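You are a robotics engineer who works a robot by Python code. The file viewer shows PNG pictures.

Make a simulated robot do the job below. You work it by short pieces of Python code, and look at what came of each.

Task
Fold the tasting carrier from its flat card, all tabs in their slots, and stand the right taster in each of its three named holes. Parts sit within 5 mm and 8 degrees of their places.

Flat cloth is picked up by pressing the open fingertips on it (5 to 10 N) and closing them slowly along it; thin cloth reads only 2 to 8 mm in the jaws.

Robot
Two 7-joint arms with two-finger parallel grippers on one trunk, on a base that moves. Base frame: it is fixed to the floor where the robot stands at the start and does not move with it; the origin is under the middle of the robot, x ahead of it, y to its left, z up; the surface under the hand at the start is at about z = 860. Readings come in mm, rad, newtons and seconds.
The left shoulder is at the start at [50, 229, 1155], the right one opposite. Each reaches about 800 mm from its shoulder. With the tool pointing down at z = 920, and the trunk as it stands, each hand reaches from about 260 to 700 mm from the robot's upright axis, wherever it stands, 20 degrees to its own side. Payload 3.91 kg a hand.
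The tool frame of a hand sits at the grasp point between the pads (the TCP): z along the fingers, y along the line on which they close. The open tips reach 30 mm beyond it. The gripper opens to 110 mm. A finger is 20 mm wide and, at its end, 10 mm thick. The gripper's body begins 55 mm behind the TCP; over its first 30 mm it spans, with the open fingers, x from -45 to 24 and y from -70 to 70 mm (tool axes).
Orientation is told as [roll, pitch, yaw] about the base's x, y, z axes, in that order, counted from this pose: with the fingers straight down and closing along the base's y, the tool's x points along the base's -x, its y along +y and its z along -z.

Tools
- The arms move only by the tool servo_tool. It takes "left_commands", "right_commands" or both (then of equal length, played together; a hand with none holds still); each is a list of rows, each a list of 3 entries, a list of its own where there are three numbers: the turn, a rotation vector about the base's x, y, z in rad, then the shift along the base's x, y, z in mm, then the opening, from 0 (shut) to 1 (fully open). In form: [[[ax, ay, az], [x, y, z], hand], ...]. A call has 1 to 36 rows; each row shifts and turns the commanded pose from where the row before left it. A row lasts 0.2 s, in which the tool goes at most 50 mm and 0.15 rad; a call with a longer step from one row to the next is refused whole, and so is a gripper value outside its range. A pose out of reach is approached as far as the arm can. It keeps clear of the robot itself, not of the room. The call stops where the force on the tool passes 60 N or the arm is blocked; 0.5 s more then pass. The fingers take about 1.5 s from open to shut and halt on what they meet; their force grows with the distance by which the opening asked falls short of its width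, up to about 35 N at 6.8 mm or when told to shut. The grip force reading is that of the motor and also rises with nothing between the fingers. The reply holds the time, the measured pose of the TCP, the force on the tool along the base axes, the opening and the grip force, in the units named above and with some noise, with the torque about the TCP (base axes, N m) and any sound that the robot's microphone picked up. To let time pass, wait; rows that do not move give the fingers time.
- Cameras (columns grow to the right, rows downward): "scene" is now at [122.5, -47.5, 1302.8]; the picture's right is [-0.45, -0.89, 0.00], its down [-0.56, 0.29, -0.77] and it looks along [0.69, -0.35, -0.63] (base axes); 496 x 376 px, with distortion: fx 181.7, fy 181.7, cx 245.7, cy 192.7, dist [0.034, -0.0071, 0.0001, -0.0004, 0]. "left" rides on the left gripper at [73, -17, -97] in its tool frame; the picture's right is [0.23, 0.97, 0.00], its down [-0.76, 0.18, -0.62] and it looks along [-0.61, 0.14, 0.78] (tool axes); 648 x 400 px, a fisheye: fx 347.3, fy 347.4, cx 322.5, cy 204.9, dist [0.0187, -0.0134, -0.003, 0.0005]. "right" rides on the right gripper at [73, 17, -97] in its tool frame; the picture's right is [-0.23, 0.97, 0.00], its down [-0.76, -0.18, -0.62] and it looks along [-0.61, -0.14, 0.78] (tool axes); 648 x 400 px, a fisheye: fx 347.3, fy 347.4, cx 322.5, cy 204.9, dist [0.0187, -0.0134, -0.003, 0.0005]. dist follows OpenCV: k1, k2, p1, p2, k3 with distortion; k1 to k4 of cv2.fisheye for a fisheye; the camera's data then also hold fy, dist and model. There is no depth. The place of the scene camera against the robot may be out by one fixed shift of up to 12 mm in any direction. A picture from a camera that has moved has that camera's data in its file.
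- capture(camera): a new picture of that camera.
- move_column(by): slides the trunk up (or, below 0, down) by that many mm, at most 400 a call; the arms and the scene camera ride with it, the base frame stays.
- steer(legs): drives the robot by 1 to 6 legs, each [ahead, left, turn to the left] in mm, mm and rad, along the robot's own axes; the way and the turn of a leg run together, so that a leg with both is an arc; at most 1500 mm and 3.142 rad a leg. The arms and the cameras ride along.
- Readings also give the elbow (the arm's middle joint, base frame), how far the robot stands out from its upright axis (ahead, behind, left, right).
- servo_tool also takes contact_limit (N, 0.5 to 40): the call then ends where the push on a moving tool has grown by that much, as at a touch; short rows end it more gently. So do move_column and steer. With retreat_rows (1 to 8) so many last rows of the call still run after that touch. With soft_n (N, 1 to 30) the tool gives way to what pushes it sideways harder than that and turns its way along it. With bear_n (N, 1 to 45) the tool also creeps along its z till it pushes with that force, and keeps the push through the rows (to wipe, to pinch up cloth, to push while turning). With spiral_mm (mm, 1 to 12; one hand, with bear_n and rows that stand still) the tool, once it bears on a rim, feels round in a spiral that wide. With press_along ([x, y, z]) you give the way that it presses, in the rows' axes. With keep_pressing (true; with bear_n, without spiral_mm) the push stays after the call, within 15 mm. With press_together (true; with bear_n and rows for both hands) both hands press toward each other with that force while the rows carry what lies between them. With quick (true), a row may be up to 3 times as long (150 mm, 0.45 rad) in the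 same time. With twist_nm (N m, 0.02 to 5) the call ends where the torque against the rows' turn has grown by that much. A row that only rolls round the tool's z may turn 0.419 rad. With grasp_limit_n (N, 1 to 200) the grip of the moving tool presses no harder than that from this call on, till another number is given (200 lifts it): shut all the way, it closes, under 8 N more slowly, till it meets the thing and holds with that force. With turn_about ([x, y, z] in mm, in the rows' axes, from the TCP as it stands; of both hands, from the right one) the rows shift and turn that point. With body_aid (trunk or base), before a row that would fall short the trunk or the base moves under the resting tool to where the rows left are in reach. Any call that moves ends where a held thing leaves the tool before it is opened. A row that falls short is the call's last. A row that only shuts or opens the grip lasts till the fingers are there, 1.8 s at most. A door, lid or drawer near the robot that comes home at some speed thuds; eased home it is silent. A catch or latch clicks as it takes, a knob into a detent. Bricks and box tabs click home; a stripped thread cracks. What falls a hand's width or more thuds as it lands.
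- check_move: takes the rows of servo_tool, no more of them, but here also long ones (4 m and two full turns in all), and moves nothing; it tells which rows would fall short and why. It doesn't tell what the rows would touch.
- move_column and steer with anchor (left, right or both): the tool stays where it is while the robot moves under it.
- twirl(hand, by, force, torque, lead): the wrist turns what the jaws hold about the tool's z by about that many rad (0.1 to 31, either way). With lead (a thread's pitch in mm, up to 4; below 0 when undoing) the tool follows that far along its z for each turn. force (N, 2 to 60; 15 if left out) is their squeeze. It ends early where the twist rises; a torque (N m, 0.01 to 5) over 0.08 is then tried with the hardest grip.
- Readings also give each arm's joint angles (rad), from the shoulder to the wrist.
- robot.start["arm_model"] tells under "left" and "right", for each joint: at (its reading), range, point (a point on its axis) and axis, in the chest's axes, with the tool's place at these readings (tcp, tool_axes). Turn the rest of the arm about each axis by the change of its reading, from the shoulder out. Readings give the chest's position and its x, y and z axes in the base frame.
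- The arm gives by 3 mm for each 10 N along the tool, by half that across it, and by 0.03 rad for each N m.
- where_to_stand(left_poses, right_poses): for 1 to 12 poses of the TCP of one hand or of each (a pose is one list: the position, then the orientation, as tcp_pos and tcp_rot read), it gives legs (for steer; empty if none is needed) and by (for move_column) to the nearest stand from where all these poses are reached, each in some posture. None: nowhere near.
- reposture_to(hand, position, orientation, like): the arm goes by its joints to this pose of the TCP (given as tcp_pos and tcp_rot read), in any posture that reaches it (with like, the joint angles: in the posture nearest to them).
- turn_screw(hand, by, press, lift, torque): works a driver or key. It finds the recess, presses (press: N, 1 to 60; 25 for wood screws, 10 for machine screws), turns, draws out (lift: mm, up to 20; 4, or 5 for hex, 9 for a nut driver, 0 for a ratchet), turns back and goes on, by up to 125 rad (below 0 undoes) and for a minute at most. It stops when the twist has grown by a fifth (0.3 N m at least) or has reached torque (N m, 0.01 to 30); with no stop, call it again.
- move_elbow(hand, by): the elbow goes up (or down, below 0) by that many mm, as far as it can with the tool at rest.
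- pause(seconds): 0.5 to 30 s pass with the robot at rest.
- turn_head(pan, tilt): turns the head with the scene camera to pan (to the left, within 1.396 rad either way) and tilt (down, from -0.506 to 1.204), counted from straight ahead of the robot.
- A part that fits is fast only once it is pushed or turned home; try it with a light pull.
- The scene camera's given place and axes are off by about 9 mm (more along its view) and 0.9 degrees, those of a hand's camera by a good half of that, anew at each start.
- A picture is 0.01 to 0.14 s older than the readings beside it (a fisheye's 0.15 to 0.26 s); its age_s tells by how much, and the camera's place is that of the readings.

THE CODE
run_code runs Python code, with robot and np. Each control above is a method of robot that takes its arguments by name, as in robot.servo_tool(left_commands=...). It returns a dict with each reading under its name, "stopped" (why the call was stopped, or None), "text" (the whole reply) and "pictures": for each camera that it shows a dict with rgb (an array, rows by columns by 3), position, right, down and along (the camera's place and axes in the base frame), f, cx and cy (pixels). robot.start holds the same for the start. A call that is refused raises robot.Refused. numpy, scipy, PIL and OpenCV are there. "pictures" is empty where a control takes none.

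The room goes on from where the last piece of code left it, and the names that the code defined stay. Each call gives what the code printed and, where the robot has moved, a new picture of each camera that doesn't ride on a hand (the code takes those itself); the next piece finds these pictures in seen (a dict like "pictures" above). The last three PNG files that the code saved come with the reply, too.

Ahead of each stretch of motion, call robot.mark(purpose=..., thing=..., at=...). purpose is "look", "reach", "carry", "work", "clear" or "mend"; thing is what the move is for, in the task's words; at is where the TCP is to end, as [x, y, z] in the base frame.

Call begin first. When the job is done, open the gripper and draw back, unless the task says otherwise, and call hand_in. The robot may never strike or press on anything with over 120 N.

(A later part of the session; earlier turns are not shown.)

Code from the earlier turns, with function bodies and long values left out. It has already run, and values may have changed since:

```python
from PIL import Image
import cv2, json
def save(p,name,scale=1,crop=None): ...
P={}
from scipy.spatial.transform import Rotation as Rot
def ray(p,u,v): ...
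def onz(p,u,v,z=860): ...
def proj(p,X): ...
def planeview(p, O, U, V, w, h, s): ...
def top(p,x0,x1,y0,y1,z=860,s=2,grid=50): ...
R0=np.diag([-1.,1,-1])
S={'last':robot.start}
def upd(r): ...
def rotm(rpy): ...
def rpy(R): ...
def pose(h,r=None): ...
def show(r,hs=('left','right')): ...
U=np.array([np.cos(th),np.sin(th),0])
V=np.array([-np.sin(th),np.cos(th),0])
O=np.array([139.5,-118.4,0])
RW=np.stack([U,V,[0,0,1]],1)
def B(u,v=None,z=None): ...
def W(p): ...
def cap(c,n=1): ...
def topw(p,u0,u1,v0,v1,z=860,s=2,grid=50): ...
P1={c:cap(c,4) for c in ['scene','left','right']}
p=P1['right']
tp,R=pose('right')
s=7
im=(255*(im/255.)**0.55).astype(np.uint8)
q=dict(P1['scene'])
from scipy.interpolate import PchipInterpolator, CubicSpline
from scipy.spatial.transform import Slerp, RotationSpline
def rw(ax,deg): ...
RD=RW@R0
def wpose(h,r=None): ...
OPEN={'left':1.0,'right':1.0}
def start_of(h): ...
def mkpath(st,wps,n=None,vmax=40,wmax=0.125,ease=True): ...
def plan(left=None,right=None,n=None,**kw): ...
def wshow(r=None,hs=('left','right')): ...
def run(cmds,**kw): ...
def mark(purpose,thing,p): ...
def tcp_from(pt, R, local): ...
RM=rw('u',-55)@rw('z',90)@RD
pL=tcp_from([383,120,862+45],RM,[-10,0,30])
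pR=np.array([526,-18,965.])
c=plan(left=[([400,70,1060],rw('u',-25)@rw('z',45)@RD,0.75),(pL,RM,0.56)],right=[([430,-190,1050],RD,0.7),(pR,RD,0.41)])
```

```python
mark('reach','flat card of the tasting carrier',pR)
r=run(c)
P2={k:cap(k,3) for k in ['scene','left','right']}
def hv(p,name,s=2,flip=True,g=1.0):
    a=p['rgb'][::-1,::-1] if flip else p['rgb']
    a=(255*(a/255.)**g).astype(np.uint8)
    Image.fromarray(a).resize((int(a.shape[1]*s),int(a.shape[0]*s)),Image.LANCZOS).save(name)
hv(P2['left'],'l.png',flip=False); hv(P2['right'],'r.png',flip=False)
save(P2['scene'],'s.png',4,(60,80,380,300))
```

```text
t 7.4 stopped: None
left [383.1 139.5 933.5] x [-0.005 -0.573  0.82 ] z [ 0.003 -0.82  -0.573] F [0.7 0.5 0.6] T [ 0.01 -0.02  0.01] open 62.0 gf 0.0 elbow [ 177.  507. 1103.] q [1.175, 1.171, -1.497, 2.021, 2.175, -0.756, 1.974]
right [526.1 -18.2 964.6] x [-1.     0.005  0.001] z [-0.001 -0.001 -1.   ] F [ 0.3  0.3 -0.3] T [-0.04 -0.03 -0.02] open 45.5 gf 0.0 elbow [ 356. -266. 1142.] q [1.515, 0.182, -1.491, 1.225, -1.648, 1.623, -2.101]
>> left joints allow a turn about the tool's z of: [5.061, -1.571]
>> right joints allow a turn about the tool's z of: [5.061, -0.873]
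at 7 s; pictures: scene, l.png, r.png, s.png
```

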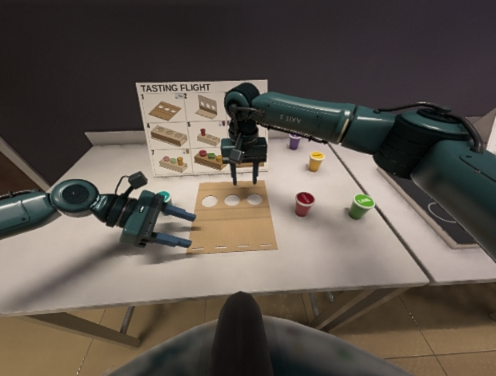

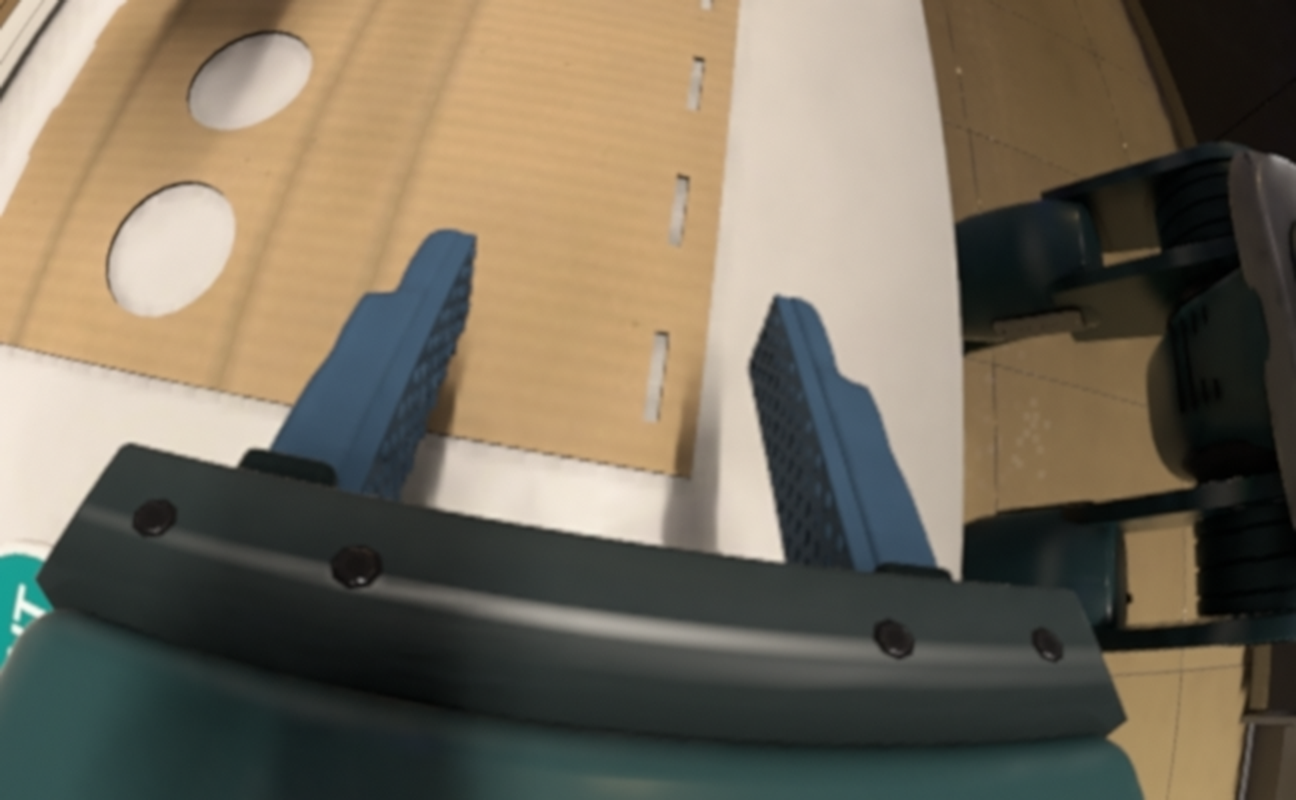

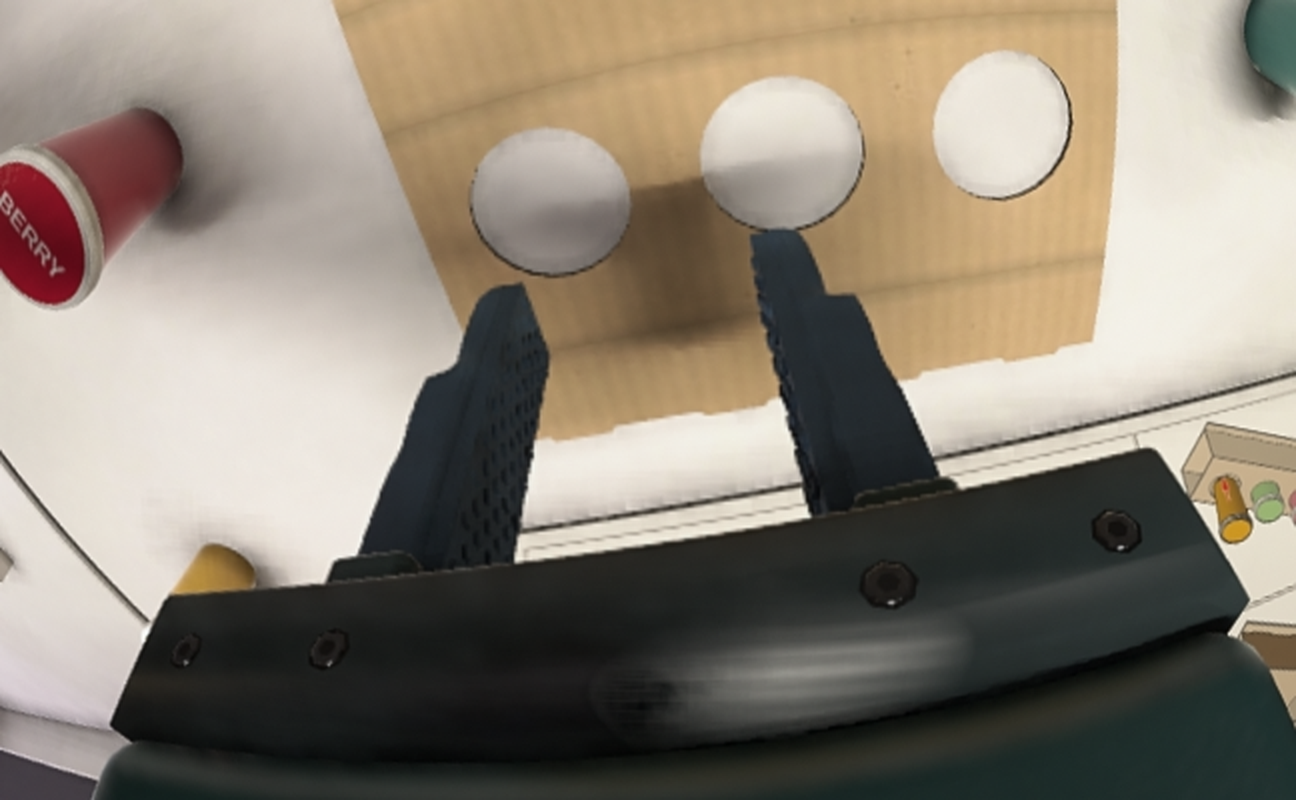

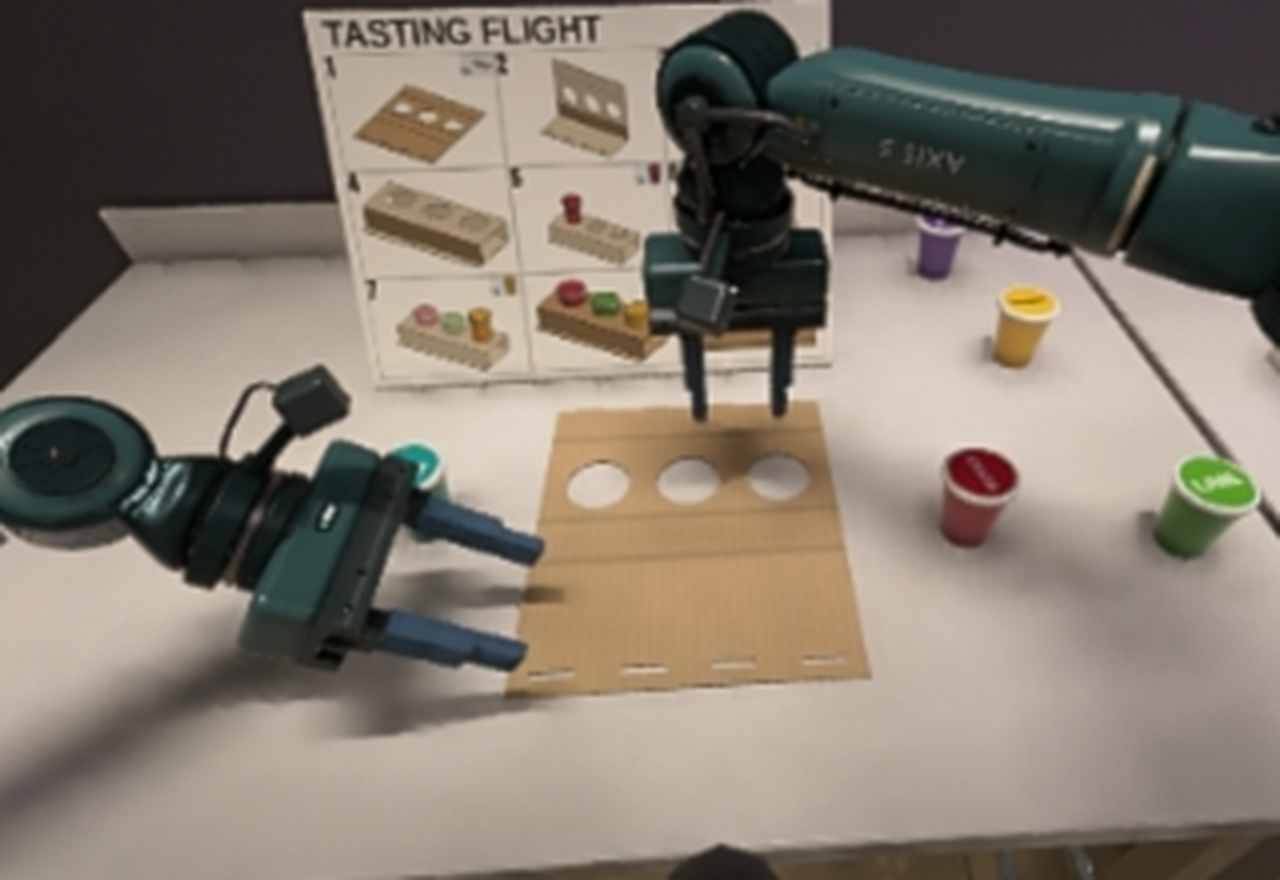

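```python
from scipy.optimize import least_squares
from scipy.ndimage import map_coordinates
def corr(p,d):
    q=dict(p); M=np.stack([p['right'],p['down'],p['along']],1)
    Uu,_,Vt=np.linalg.svd(M); M=Uu@Vt
    q['position']=p['position']+M@d[:3]; M2=M@Rot.from_rotvec(d[3:]/1000).as_matrix()
    q['right'],q['down'],q['along']=M2.T; return q
# card params: u0,v0,yaw(mrad),z,halfw,len,hole_u,pitch,rad,slot_u,slot_pitch,slot_hl,slot_hw
def model(cp):
    u0,v0,yaw,z,hw,L,hu,hp,hr,su,sp,sl,sw=cp
    pts=[];nr=[]
    for a in np.linspace(4,260,40):
        pts+= [[a,hw],[a,-hw]]; nr+=[[0,1],[0,-1]]
    for b in np.linspace(-108,108,36): pts.append([0,b]); nr.append([-1,0])
    for b in [-110,-105,-66,-58,-50,-8,0,8,50,58,66,105,110]: pts.append([L,b]); nr.append([1,0])
    for k in (-1,0,1):
        for t in np.linspace(0,2*np.pi,28,endpoint=False):
            pts.append([hu+hr*np.cos(t),k*hp+hr*np.sin(t)]); nr.append([-np.cos(t),-np.sin(t)])
    pts=np.array(pts); nr=np.array(nr,float)
    c,s=np.cos(yaw/1000),np.sin(yaw/1000); M=np.array([[c,-s],[s,c]])
    pts=pts@M.T+[u0,v0]; nr=nr@M.T
    return B(np.c_[pts,np.full(len(pts),z)]), np.c_[nr,np.zeros(len(nr))]@RW.T
views=[('left',P['left']),('left',P1['left']),('left',P2['left']),('right',P['right']),('right',P1['right']),('right',P2['right']),('scene',P1['scene']),('scene',P2['scene'])]
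def cardness(rgb):
    a=rgb.astype(float); return (a[...,0]-a[...,2])/(a.sum(2)/3+10), a.mean(2)
def edges(p,X,N,rng):
    uv=proj(p,X); uv2=proj(p,X+N*0.5); t3=np.cross([0,0,1.],N); uv3=proj(p,X+t3*0.5)
    tt=uv3-uv; n=np.c_[tt[:,1],-tt[:,0]]; n/=np.linalg.norm(n,axis=1)[:,None]; n*=np.sign(np.sum(n*(uv2-uv),1))[:,None]
    C,Lm=cardness(p['rgb']); H,Wd=C.shape
    ss=np.arange(-rng-3,rng+3.01,0.25); out=[]
    for i in range(len(uv)):
        q=uv[i]+ss[:,None]*n[i]
        if q[:,0].min()<1 or q[:,1].min()<1 or q[:,0].max()>Wd-2 or q[:,1].max()>H-2: continue
        c=map_coordinates(C,[q[:,1],q[:,0]],order=1); l=map_coordinates(Lm,[q[:,1],q[:,0]],order=1)
        g=c[:-8]-c[8:]; k=np.argmax(g[8:-8])+8
        ci,co=c[k+4-12],c[min(k+4+12,len(c)-1)]; li,lo=l[k+4-12],l[min(k+4+12,len(c)-1)]
        if ci<0.35 or co>0.27 or co<-0.05 or li<70 or lo<li*0.85 or ci-co<0.2: continue
        mid=(ci+co)/2; seg=c[k+4-12:k+4+13]; j=np.argmax(seg<mid)
        if j==0: continue
        f=(seg[j-1]-mid)/(seg[j-1]-seg[j]); sv=ss[k+4-12+j-1]+0.25*f
        out.append((i,uv[i]+sv*n[i],n[i]))
    return out
cp=np.array([350,18,0,860,114.5,266,176.5,72,25,13,58,14,2.]); CAL={k:np.zeros(6) for k in ('left','right','scene')}
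CAL['scene'][:]=0
def unpack(x): 
    c=cp.copy(); c[:9]=x[:9]; return c,{'left':x[9:15],'right':x[15:21],'scene':x[21:27]}
x=np.r_[cp[:9],np.zeros(18)]
for rng in (12,8,4,3):
    c_,cal=unpack(x); X,N=model(c_)
    obs=[edges(corr(p,cal[k]),X,N,rng if k!='scene' else min(rng,5)) for k,p in views]
    def res(x):
        c_,cal=unpack(x); X,N=model(c_); out=[]
        for (k,p),ob in zip(views,obs):
            if not ob: continue
            idx=[o[0] for o in ob]; uv=proj(corr(p,cal[k]),X[idx])
            out.append(np.sum((uv-np.array([o[1] for o in ob]))*np.array([o[2] for o in ob]),1)/0.7)
        for k,sg in (('left',1),('right',1),('scene',1.8)): out.append(3*cal[k]/(sg*np.array([3,3,3,5,5,5.])))
        return np.concatenate(out)
    sol=least_squares(res,x,loss='soft_l1',f_scale=2); x=sol.x
    print([len(o) for o in obs],np.sqrt(np.mean(sol.fun**2)).round(2),x.round(1))
cp,CAL=unpack(x)
Image.fromarray(topw(corr(P2['right'],CAL['right']),430,640,-130,150,cp[3],4.4,10)).save('r.png')
Image.fromarray(topw(corr(P2['left'],CAL['left']),330,630,-100,160,cp[3],4,10)).save('l.png')
```

```text
[154, 178, 114, 40, 109, 127, 209, 200] 0.76 [ 3.517e+02  2.180e+01  2.000e-01  8.573e+02  1.145e+02  2.659e+02
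  1.762e+02  7.160e+01  2.420e+01  4.500e+00  1.600e+00  3.300e+00
  1.700e+00 -1.500e+00 -3.300e+00 -6.000e-01  3.000e-01  7.400e+00
 -5.600e+00  3.000e-01  1.100e+00 -1.600e+00  3.800e+00  8.900e+00
 -6.900e+00 -1.000e+00  6.000e+00]
[155, 180, 117, 43, 110, 125, 212, 202] 0.63 [ 3.519e+02  2.170e+01 -0.000e+00  8.569e+02  1.145e+02  2.659e+02
  1.763e+02  7.170e+01  2.460e+01  4.200e+00  1.400e+00  3.500e+00
  1.500e+00 -1.500e+00 -3.100e+00 -8.000e-01  4.000e-01  8.000e+00
 -5.100e+00  4.000e-01  1.300e+00 -1.300e+00  4.300e+00  9.400e+00
 -6.300e+00 -1.100e+00  6.300e+00]
[155, 184, 118, 43, 116, 125, 212, 202] 0.63 [ 3.519e+02  2.160e+01 -0.000e+00  8.568e+02  1.145e+02  2.659e+02
  1.763e+02  7.170e+01  2.460e+01  4.200e+00  1.400e+00  3.600e+00
  1.500e+00 -1.500e+00 -3.100e+00 -8.000e-01  4.000e-01  8.100e+00
 -5.000e+00  4.000e-01  1.300e+00 -1.300e+00  4.300e+00  9.500e+00
 -6.400e+00 -1.100e+00  6.300e+00]
[155, 184, 119, 43, 117, 125, 212, 202] 0.63 [ 3.520e+02  2.160e+01  0.000e+00  8.568e+02  1.145e+02  2.659e+02
  1.763e+02  7.170e+01  2.460e+01  4.200e+00  1.400e+00  3.600e+00
  1.600e+00 -1.500e+00 -3.100e+00 -8.000e-01  4.000e-01  8.100e+00
 -5.000e+00  3.000e-01  1.300e+00 -1.300e+00  4.300e+00  9.500e+00
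 -6.400e+00 -1.100e+00  6.200e+00]
at 7 s; pictures: r.png, l.png
```

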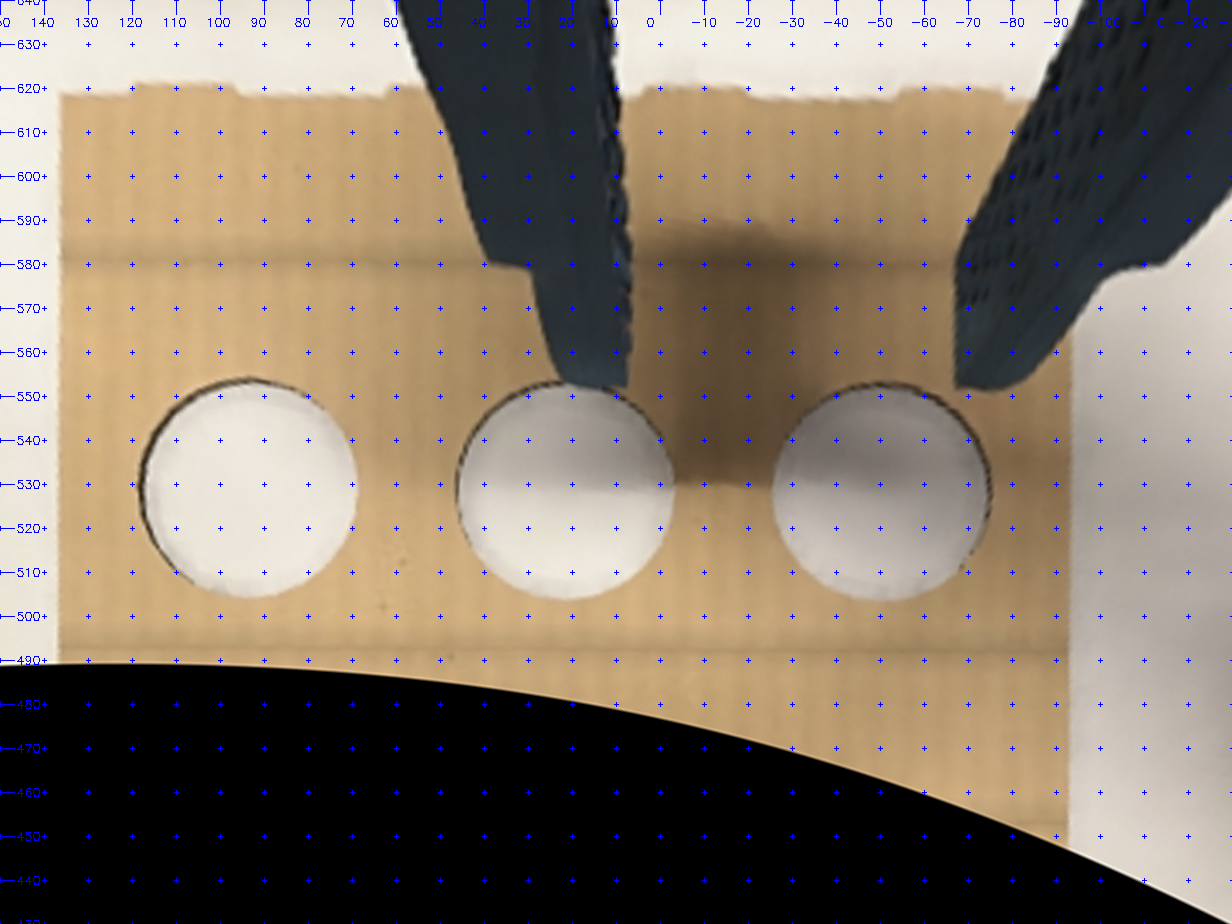

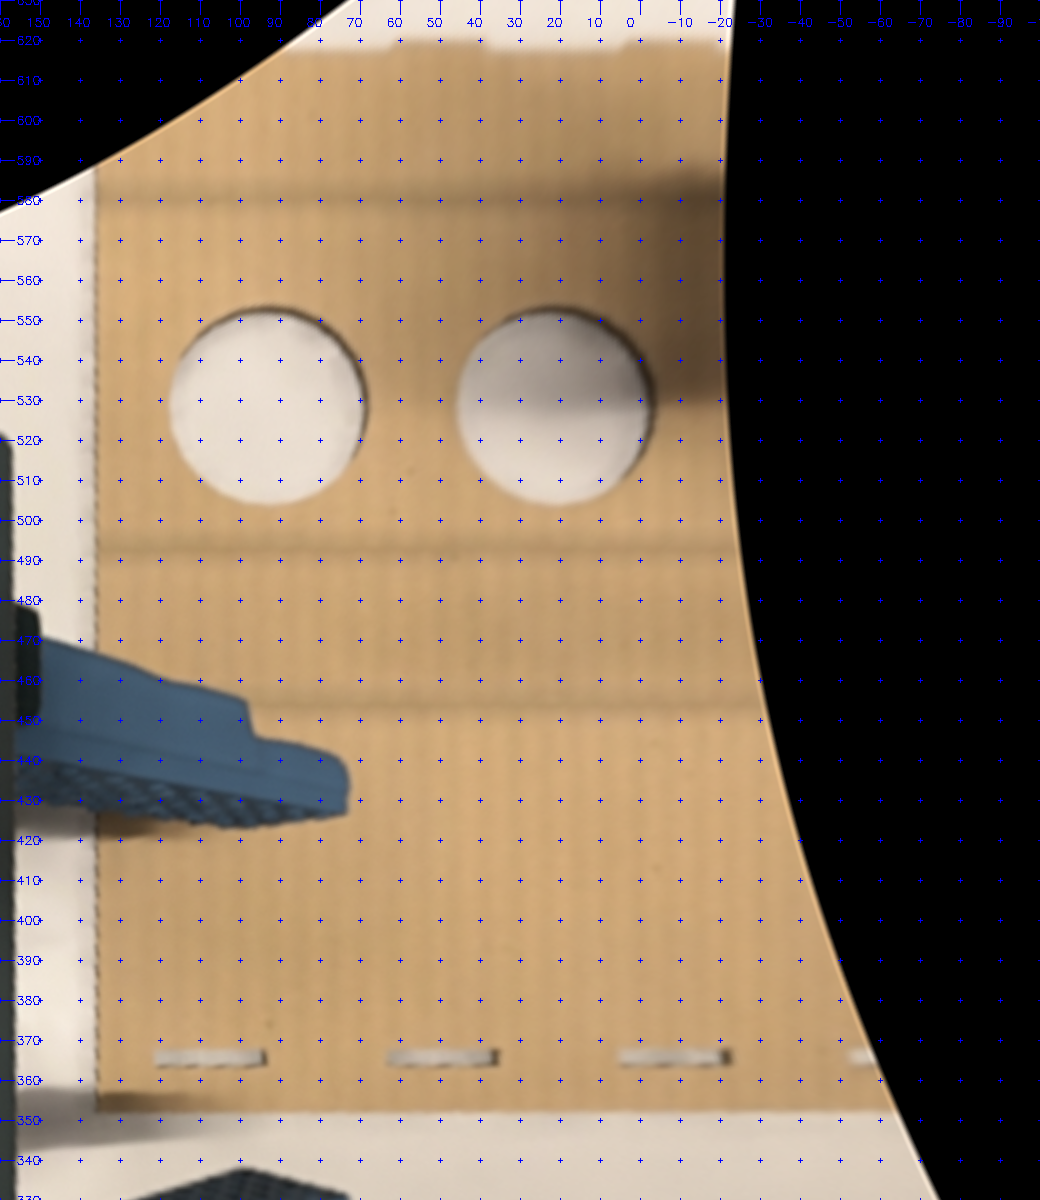

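```python
def capc(c,n=2): return corr(cap(c,n),CAL[c])
def toolview(p,h,name,xpl=10,s=7):
    tp,R=pose(h)
    im=planeview(p,tp+R@np.array([xpl,-80,45]),R[:,1],-R[:,2],160,110,s).copy()
    im=(255*(im/255.)**0.6).astype(np.uint8)
    for y in range(-80,81,10):
        for z in range(-60,41,10):
            cv2.drawMarker(im,(int((y+80)*s),int((45-z)*s)),(255,0,0),cv2.MARKER_CROSS,5,1)
        cv2.putText(im,str(y),(int((y+80)*s)-10,12),0,0.4,(255,0,0),1)
    for z in range(-60,41,10): cv2.putText(im,str(z),(560,int((45-z)*s)),0,0.4,(255,0,0),1)
    Image.fromarray(im).save(name)
toolview(corr(P2['left'],CAL['left']),'left','l.png')
mark('reach','web between two holes of the card',[528.5,-14.2,885])
r=run(plan(right=[([528.5,-14.2,897],RD,0.41)],vmax=25))
P3=cap('right',2)
p=corr(P3,CAL['right'])
Image.fromarray(topw(p,470,600,-100,70,857,6,10)).save('r.png')
toolview(p,'right','s.png')
```

```text
t 8.8 stopped: None
right [528.8 -13.7 895.9] x [-1.    -0.007  0.003] z [-0.003 -0.005 -1.   ] F [-0.5  1.1  0.2] T [-0.01 -0.01  0.01] open 45.5 gf 0.1 elbow [ 357. -256. 1109.] q [1.412, 0.155, -1.55, 1.168, -1.714, 1.511, -2.133]
>> right joints allow a turn about the tool's z of: [5.236, -0.873]
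at 9 s; pictures: scene, l.png, r.png, s.png
```

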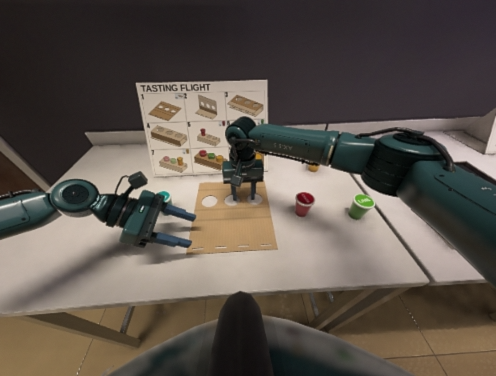

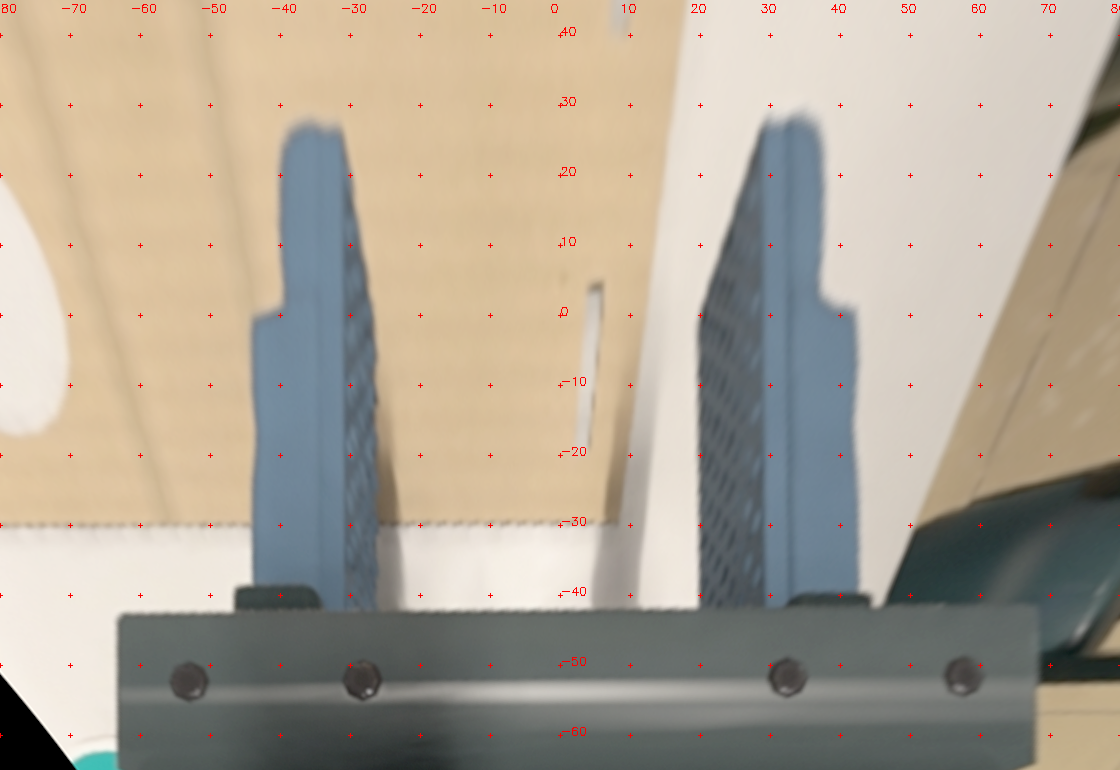

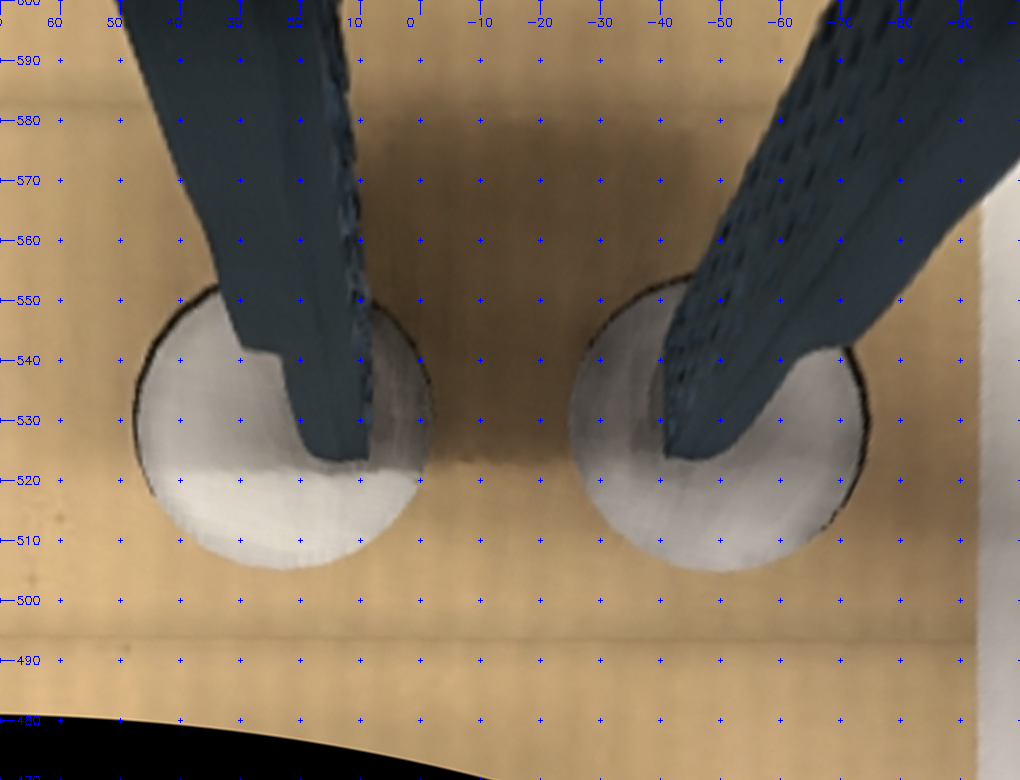

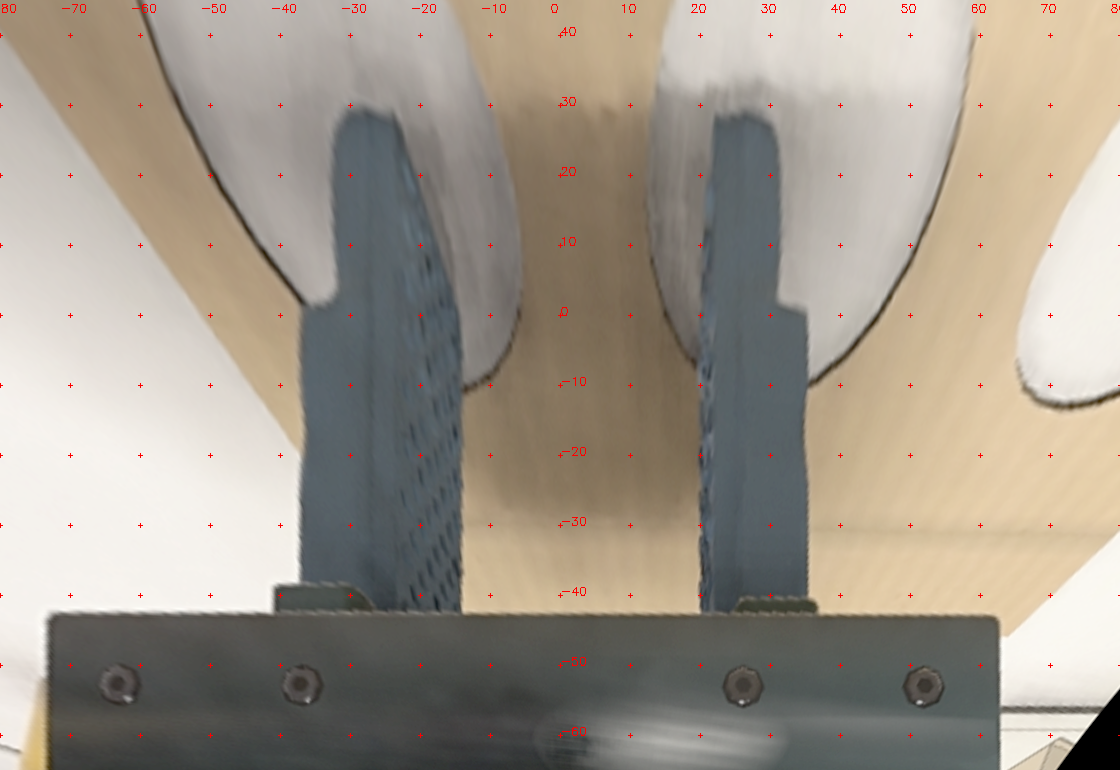

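```python
def lin(h,d,n,o=None):
    o=OPEN[h] if o is None else o
    return {h+'_commands':[[[0,0,0],[float(x) for x in RW@np.array(d,float)/n],o] for i in range(n)]}
r=run(lin('right',[0.3,0,-18],9),contact_limit=3)
r=upd(robot.pause(seconds=0.5)); wshow(r,['right'])
```

```text
t 10.4 stopped: stopped in row 6 (right hand): the force on the tool changed by as much as was asked; the commanded pose now lies on the row's line, as far along as the tool got
right [528.3 -14.1 889.5] x [-1.    -0.006  0.   ] z [ 0.    -0.003 -1.   ] F [ 0.  -0.2  0.3] T [ 0.01 -0.01  0.04] open 45.5 gf 0.0 elbow [ 353. -257. 1104.] q [1.401, 0.157, -1.555, 1.168, -1.721, 1.497, -2.135]
>> right joints allow a turn about the tool's z of: [5.236, -0.873]
>> stopped in row 6 (right hand): the force on the tool changed by as much as was asked; the commanded pose now lies on the row's line, as far along as the tool got
t 11.0 stopped: None
right [528.3 -14.1 889.5] x [-1.    -0.006  0.   ] z [ 0.    -0.003 -1.   ] F [-0.   0.6 -0.1] T [ 0.02  0.   -0.01] open 45.5 gf 0.1 elbow [ 353. -257. 1104.] q [1.401, 0.155, -1.555, 1.166, -1.721, 1.497, -2.135]
>> left_mean force: [-0.01, 0.11, 0.33]
>> right_mean force: [-0.22, -0.13, 0.7]
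at 11 s; pictures: scene
```

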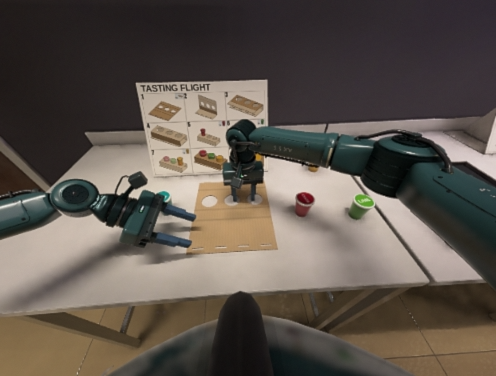

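```python
mark('work','web between two holes of the card',[528.5,-14.2,888.7])
c=lin('right',[0.3,0,-0.9],1)
c['right_commands']+= [[[0,0,0],[0,0,0],0.41]]*2
r=run(c)
p=capc('right',1); hv(p,'r.png',flip=False)
```

```text
t 11.6 stopped: None
right [528.3 -13.8 889.5] x [-1.    -0.006  0.   ] z [ 0.    -0.003 -1.   ] F [ 0.7 -0.8  1.3] T [0.08 0.01 0.02] open 45.3 gf 0.1 elbow [ 353. -257. 1104.] q [1.401, 0.155, -1.555, 1.164, -1.721, 1.497, -2.135]
>> left_mean force: [0.4, 0.19, 0.02]
>> right_mean force: [-1.04, -1.52, 1.95]
>> right joints allow a turn about the tool's z of: [5.236, -0.873]
at 12 s; pictures: scene, r.png
```

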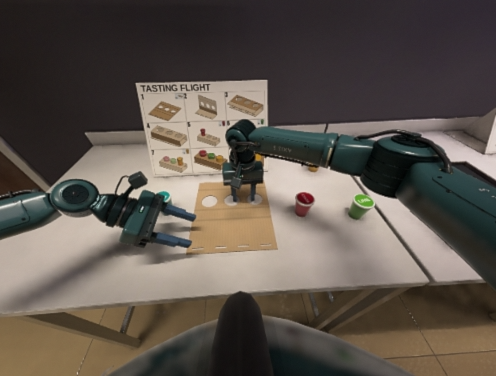

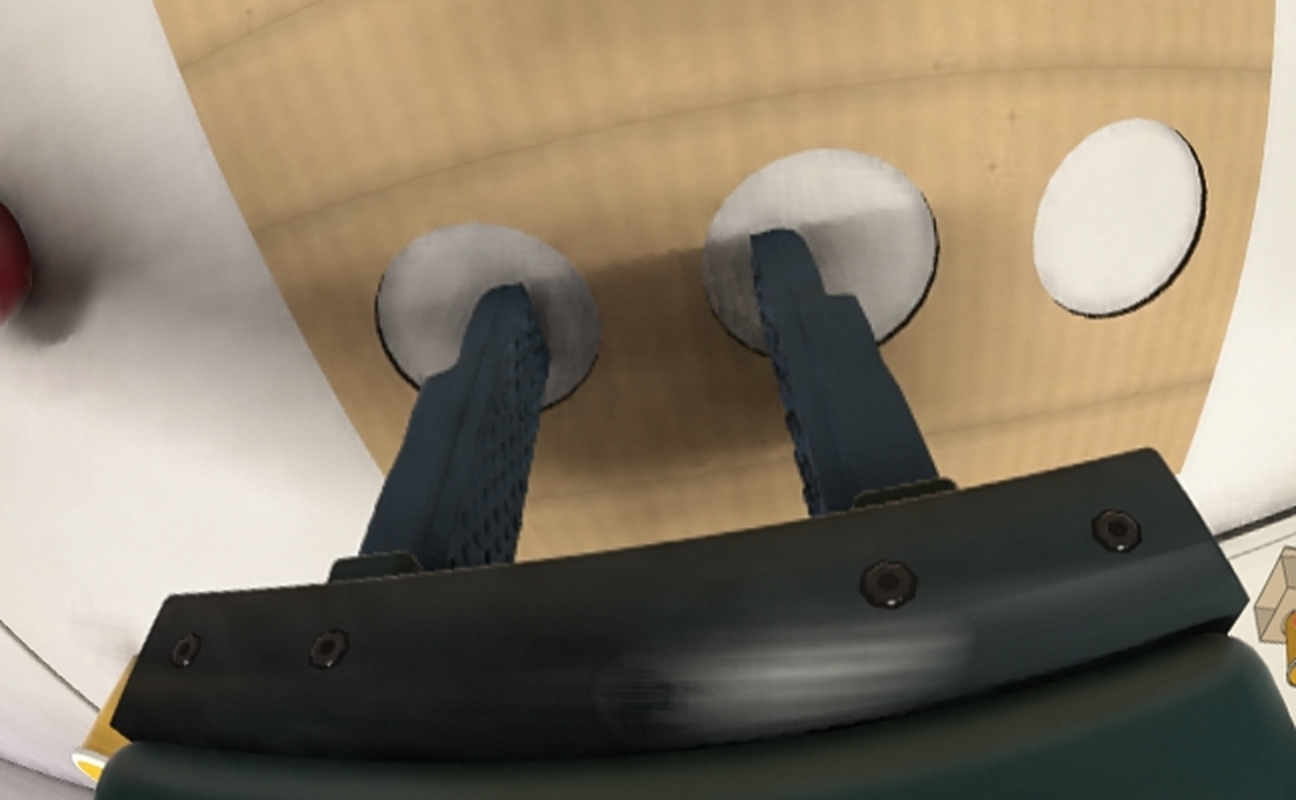

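```python
r=run({'right_commands':[[[0,0,0],[0,0,0],0.0]]},grasp_limit_n=14)
r=upd(robot.pause(seconds=0.5)); wshow(r,['right'])
P4=cap('right',2); p=corr(P4,CAL['right']); hv(p,'r.png',flip=False)
```

```text
t 13.2 stopped: None
right [528.2 -13.8 889.9] x [-1.    -0.006  0.   ] z [ 0.    -0.001 -1.   ] F [-0.  -0.4  2.8] T [-0.01  0.03  0.  ] open 26.7 gf 12.1 elbow [ 355. -255. 1106.] q [1.401, 0.155, -1.555, 1.168, -1.721, 1.496, -2.135]
>> left_mean force: [0.0, -0.08, -0.26]
>> right_mean force: [0.1, -0.3, 2.83]
>> right joints allow a turn about the tool's z of: [5.236, -0.873]
t 13.7 stopped: None
right [528.2 -13.8 889.9] x [-1.    -0.006  0.   ] z [ 0.    -0.001 -1.   ] F [-0.2  0.1  3.3] T [-0.02  0.03 -0.01] open 26.7 gf 11.7 elbow [ 355. -255. 1106.] q [1.401, 0.155, -1.555, 1.168, -1.721, 1.496, -2.135]
>> left_mean force: [-0.24, -0.3, -0.17]
>> right_mean force: [-0.03, -0.17, 3.24]
at 14 s; pictures: scene, r.png
```

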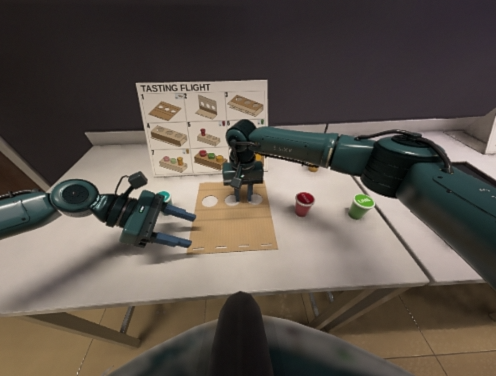

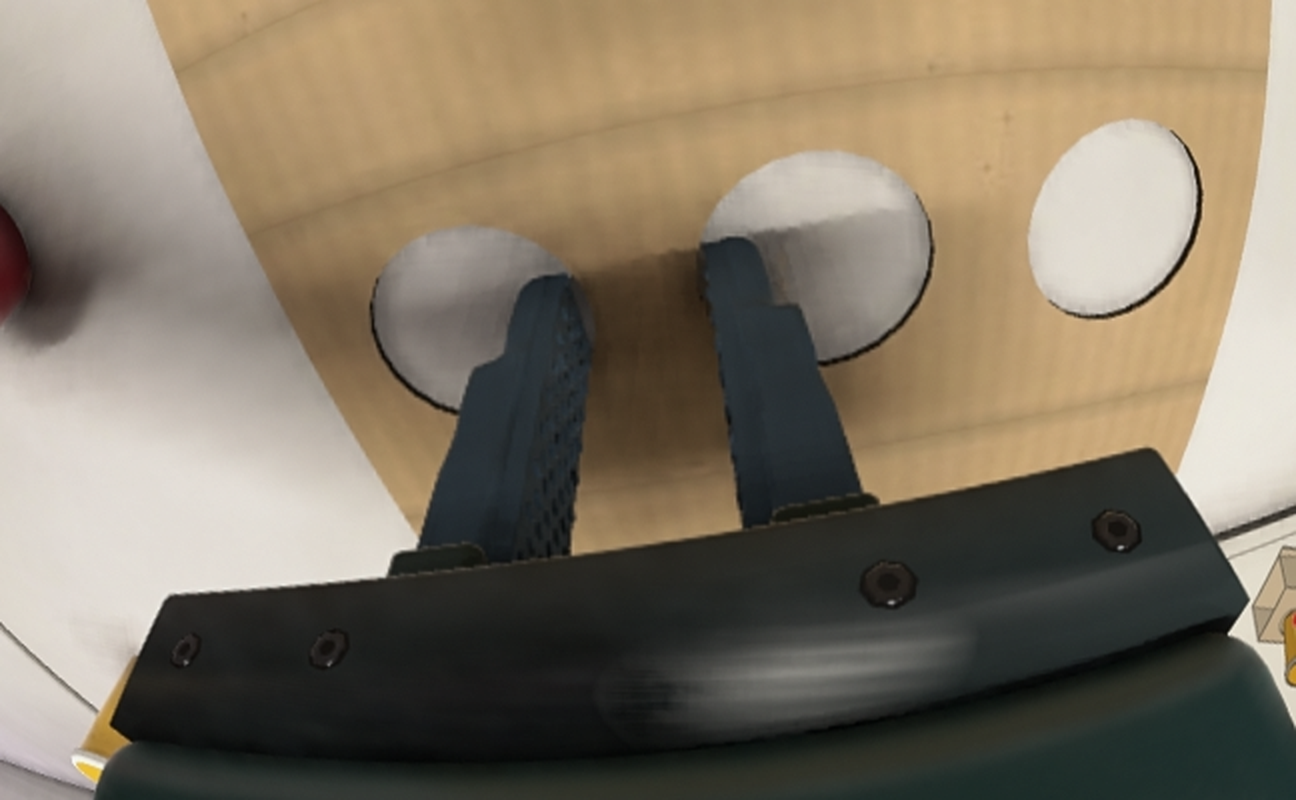

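```python
views.append(('right',P3))
def fit(x,zprior):
    for rng in (6,4,3):
        c_,cal=unpack(x); X,N=model(c_)
        obs=[edges(corr(p,cal[k]),X,N,rng) for k,p in views]
        def res(x):
            c_,cal=unpack(x); X,N=model(c_); out=[]
            for (k,p),ob in zip(views,obs):
                if not ob: continue
                idx=[o[0] for o in ob]; uv=proj(corr(p,cal[k]),X[idx])
                out.append(np.sum((uv-np.array([o[1] for o in ob]))*np.array([o[2] for o in ob]),1)/0.7)
            for k,sg in (('left',1),('right',1),('scene',1.8)): out.append(3*cal[k]/(sg*np.array([3,3,3,5,5,5.])))
            if zprior: out.append(np.full(30,(c_[3]-zprior)*2))
            return np.concatenate(out)
        sol=least_squares(res,x,loss='soft_l1',f_scale=2); x=sol.x
    print(sol.cost,x.round(1)); return x
np.set_printoptions(suppress=True,linewidth=200)
xa=fit(x,None); xb=fit(x,861.0)
for nm,xx in (('a',xa),('b',xb)):
    c_,cal=unpack(xx)
    toolview(corr(P4,cal['right']),'right',nm+'.png')
```

```text
394.2886350433778 [350.5  22.8   0.3 859.2 114.2 265.4 176.2  71.3  24.4   6.2   1.7   1.7   1.4  -2.2  -4.   -1.3  -1.6   6.1 -11.6   4.6   0.8  -2.1   4.6   8.   -5.2  -1.8   6.4]
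396.85241401226506 [349.5  23.6   0.9 861.  114.2 265.4 176.2  71.3  24.4   7.4   2.1  -0.1   1.1  -2.2  -4.8  -0.6  -1.6   4.  -12.2   4.8   0.4  -2.6   4.4   6.3  -4.8  -2.4   6.1]
at 14 s; pictures: a.png, b.png
```

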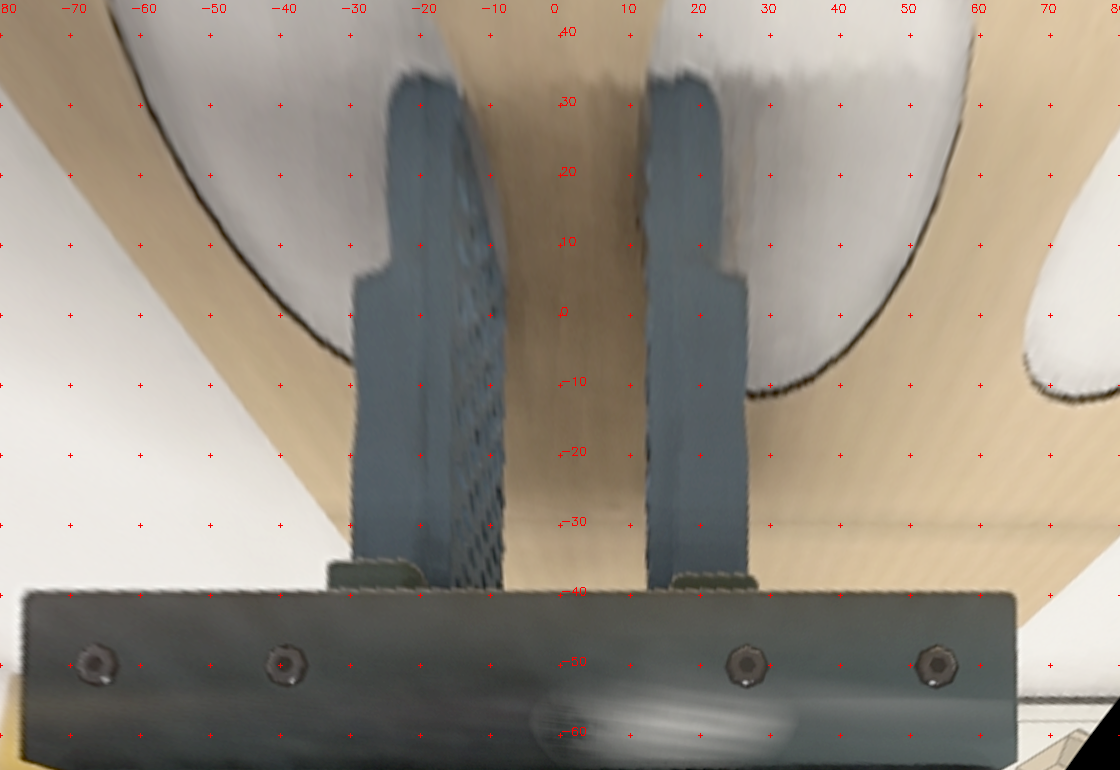

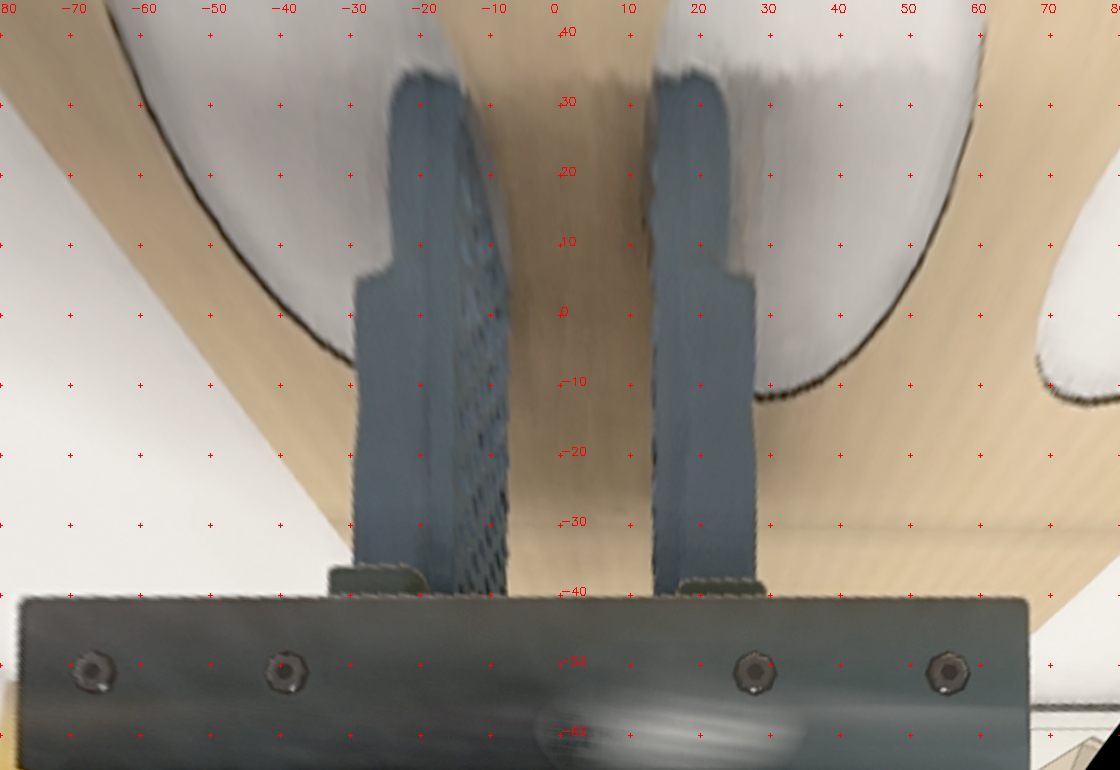

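```python
def toolpose_of(p,h):
    return None
FP=[('right',P['right'],robot.start,[((387,319),(10,-54.85,30)),((419,382),(-10,-54.85,30)),((907,208),(10,54.85,30)),((908,289),(-10,54.85,30))]),
    ('left',P['left'],robot.start,[((366,217),(10,-54.9,30)),((366,295),(-10,-54.9,30)),((876,320),(10,54.9,30)),((844,385),(-10,54.9,30))])]
def fpres(cal):
    out=[]
    for h,p,r_,pts in FP:
        tp,R=pose(h,r_); q=corr(p,cal[h])
        for (a,b),l in pts: out+=list(proj(q,tp+R@np.array(l))[0]-np.array([a,b])/2+0.25)
    return np.array(out)
print(fpres(CAL).round(1)); print(fpres(unpack(xb)[1]).round(1))
def fit(x,zprior):
    x=np.r_[x[:27],np.zeros(6*len(views))]
    for rng in (6,4):
        c_,cal=unpack(x); X,N=model(c_)
        obs=[edges(corr(p,cal[k]),X,N,rng) for k,p in views]
        def res(x):
            c_,cal=unpack(x); X,N=model(c_); out=[]
            for j,((k,p),ob) in enumerate(zip(views,obs)):
                dj=x[27+6*j:33+6*j]; out.append(3*dj/np.array([.4,.4,.4,2,2,2]))
                if not ob: continue
                idx=[o[0] for o in ob]; uv=proj(corr(p,cal[k]+dj),X[idx])
                e=np.sum((uv-np.array([o[1] for o in ob]))*np.array([o[2] for o in ob]),1)/0.7
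                out.append(np.sign(e)*np.sqrt(8*(np.sqrt(1+e**2/4)-1)))
            for k,sg in (('left',1),('right',1),('scene',1.8)): out.append(3*cal[k]/(sg*np.array([3,3,3,5,5,5.])))
            if zprior: out.append([(c_[3]-zprior)*5])
            out.append(fpres(cal)*2)
            return np.concatenate(out)
        sol=least_squares(res,x); x=sol.x
    print(sol.cost,x[:27].round(1)); print(fpres(unpack(x)[1]).round(1)); return x
xa=fit(x,None); xb=fit(x,861.0)
```

```text
[-0.6 -1.   1.6  3.9  2.5  0.2  3.3  3.3  6.   2.9  4.7  5.2  3.7  3.9  2.5  6.4]
[ 0.7  2.2  2.4  5.9 -2.6  5.4 -1.9  7.   2.8  3.6  1.8  4.7 -5.3  3.1 -5.7  5. ]
337.8406064348694 [351.3  23.1  -1.4 858.5 114.9 266.4 176.8  71.7  24.5   6.2   3.7   2.3   3.1  -3.7   0.4  -0.1   0.9   6.6  -5.7   0.8  -0.6  -2.4   3.1   6.2  -6.4  -1.    6.6]
[-0.8 -2.1  1.2  2.5 -0.4 -0.   0.5  2.6  3.5 -0.3  2.5  1.7 -1.1 -1.  -1.7  1.7]
368.46126026836544 [351.1  23.3  -2.1 860.  114.6 265.8 176.4  71.5  24.4   6.4   3.7   1.8   2.6  -3.9   1.1  -0.3   1.1   5.7  -5.7   1.6   0.1  -2.6   2.8   6.2  -6.   -0.9   7.1]
[-0.  -2.2  1.7  2.2 -1.3  0.  -0.4  2.4  3.6  0.   2.6  1.9 -1.8 -1.  -2.2  1.6]
at 14 s; pictures: none, as the robot has not moved
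```

```python
cp,CAL=unpack(xb)
ZT=859.6; ZC=861.5
RM2=rw('z',5)@RM
def fing(tcp,R,loc): return np.array(tcp)+RW.T@(R@np.array(loc,float))
def hedge(tcp,R,y,ve):
    a=fing(tcp,R,[10,y,30]); d=-RW.T@R[:,2]; return a+d*(ve-a[1])/d[1]
pL=tcp_from([388.7,118.5,ZC],RM2,[-10,0,30])
for y in (-41.5,41.5): print(hedge(pL,RM2,y,136.7)-[0,0,ZC], fing(pL,RM2,[-10,y*0.8,30]), fing(pL,RM2,[10,y,3]))
print(pL,[fing(pL,RM2,[x,-70,z]).round() for x in (-45,24) for z in (-55,-120)])
mark('carry','flat card of the tasting carrier',[506.2,-13.8,890.6])
cl=mkpath(start_of('left'),[(pL+[0,0,8],RM2,0.5)],n=6)
cr=[[[0,0,0],[float(x) for x in RW@np.array(d,float)],0.0] for d in ([-1.5,0,1.6],[-4,0,0],[-5.5,0,0],[-5.5,0,0],[-4,0,0],[-1.5,0,0])]
r=run({'left_commands':cl,'right_commands':cr})
pl=capc('left'); pr=capc('right')
Image.fromarray(topw(pl,310,560,-60,170,ZC,4.4,10)).save('l.png'); hv(pr,'r.png',flip=False)
```

```text
[428.76622958 136.7         34.66564893] [421.77366398 121.39357066 861.5       ] [429.11425685 132.72203016 893.36960467]
[345.44918307 136.7         39.75024733] [355.62633602 115.60642934 861.5       ] [346.43009691 125.48810351 893.36960467]
[387.05809066 137.26710966 886.89881353] [array([451., 214., 882.]), array([446., 267., 919.]), array([454., 175., 938.]), array([449., 228., 975.])]
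t 15.5 stopped: None
left [385.8 138.6 893.7] x [ 0.048 -0.571  0.82 ] z [ 0.068 -0.817 -0.573] F [-0.3 -0.2  0.4] T [-0.02  0.03  0.01] open 54.7 gf 0.0 elbow [ 179.  503. 1091.] q [1.091, 1.15, -1.532, 1.995, 2.121, -0.627, 1.976]
right [507.3 -13.  891.3] x [-1.    -0.006  0.   ] z [ 0.    -0.001 -1.   ] F [-0.5  0.5  0. ] T [-0.02 -0.01  0.03] open 26.6 gf 11.6 elbow [ 352. -271. 1107.] q [1.398, 0.199, -1.56, 1.293, -1.728, 1.501, -2.051]
>> left joints allow a turn about the tool's z of: [5.061, -1.571]
>> right joints allow a turn about the tool's z of: [5.411, -0.873]
at 16 s; pictures: scene, l.png, r.png
```

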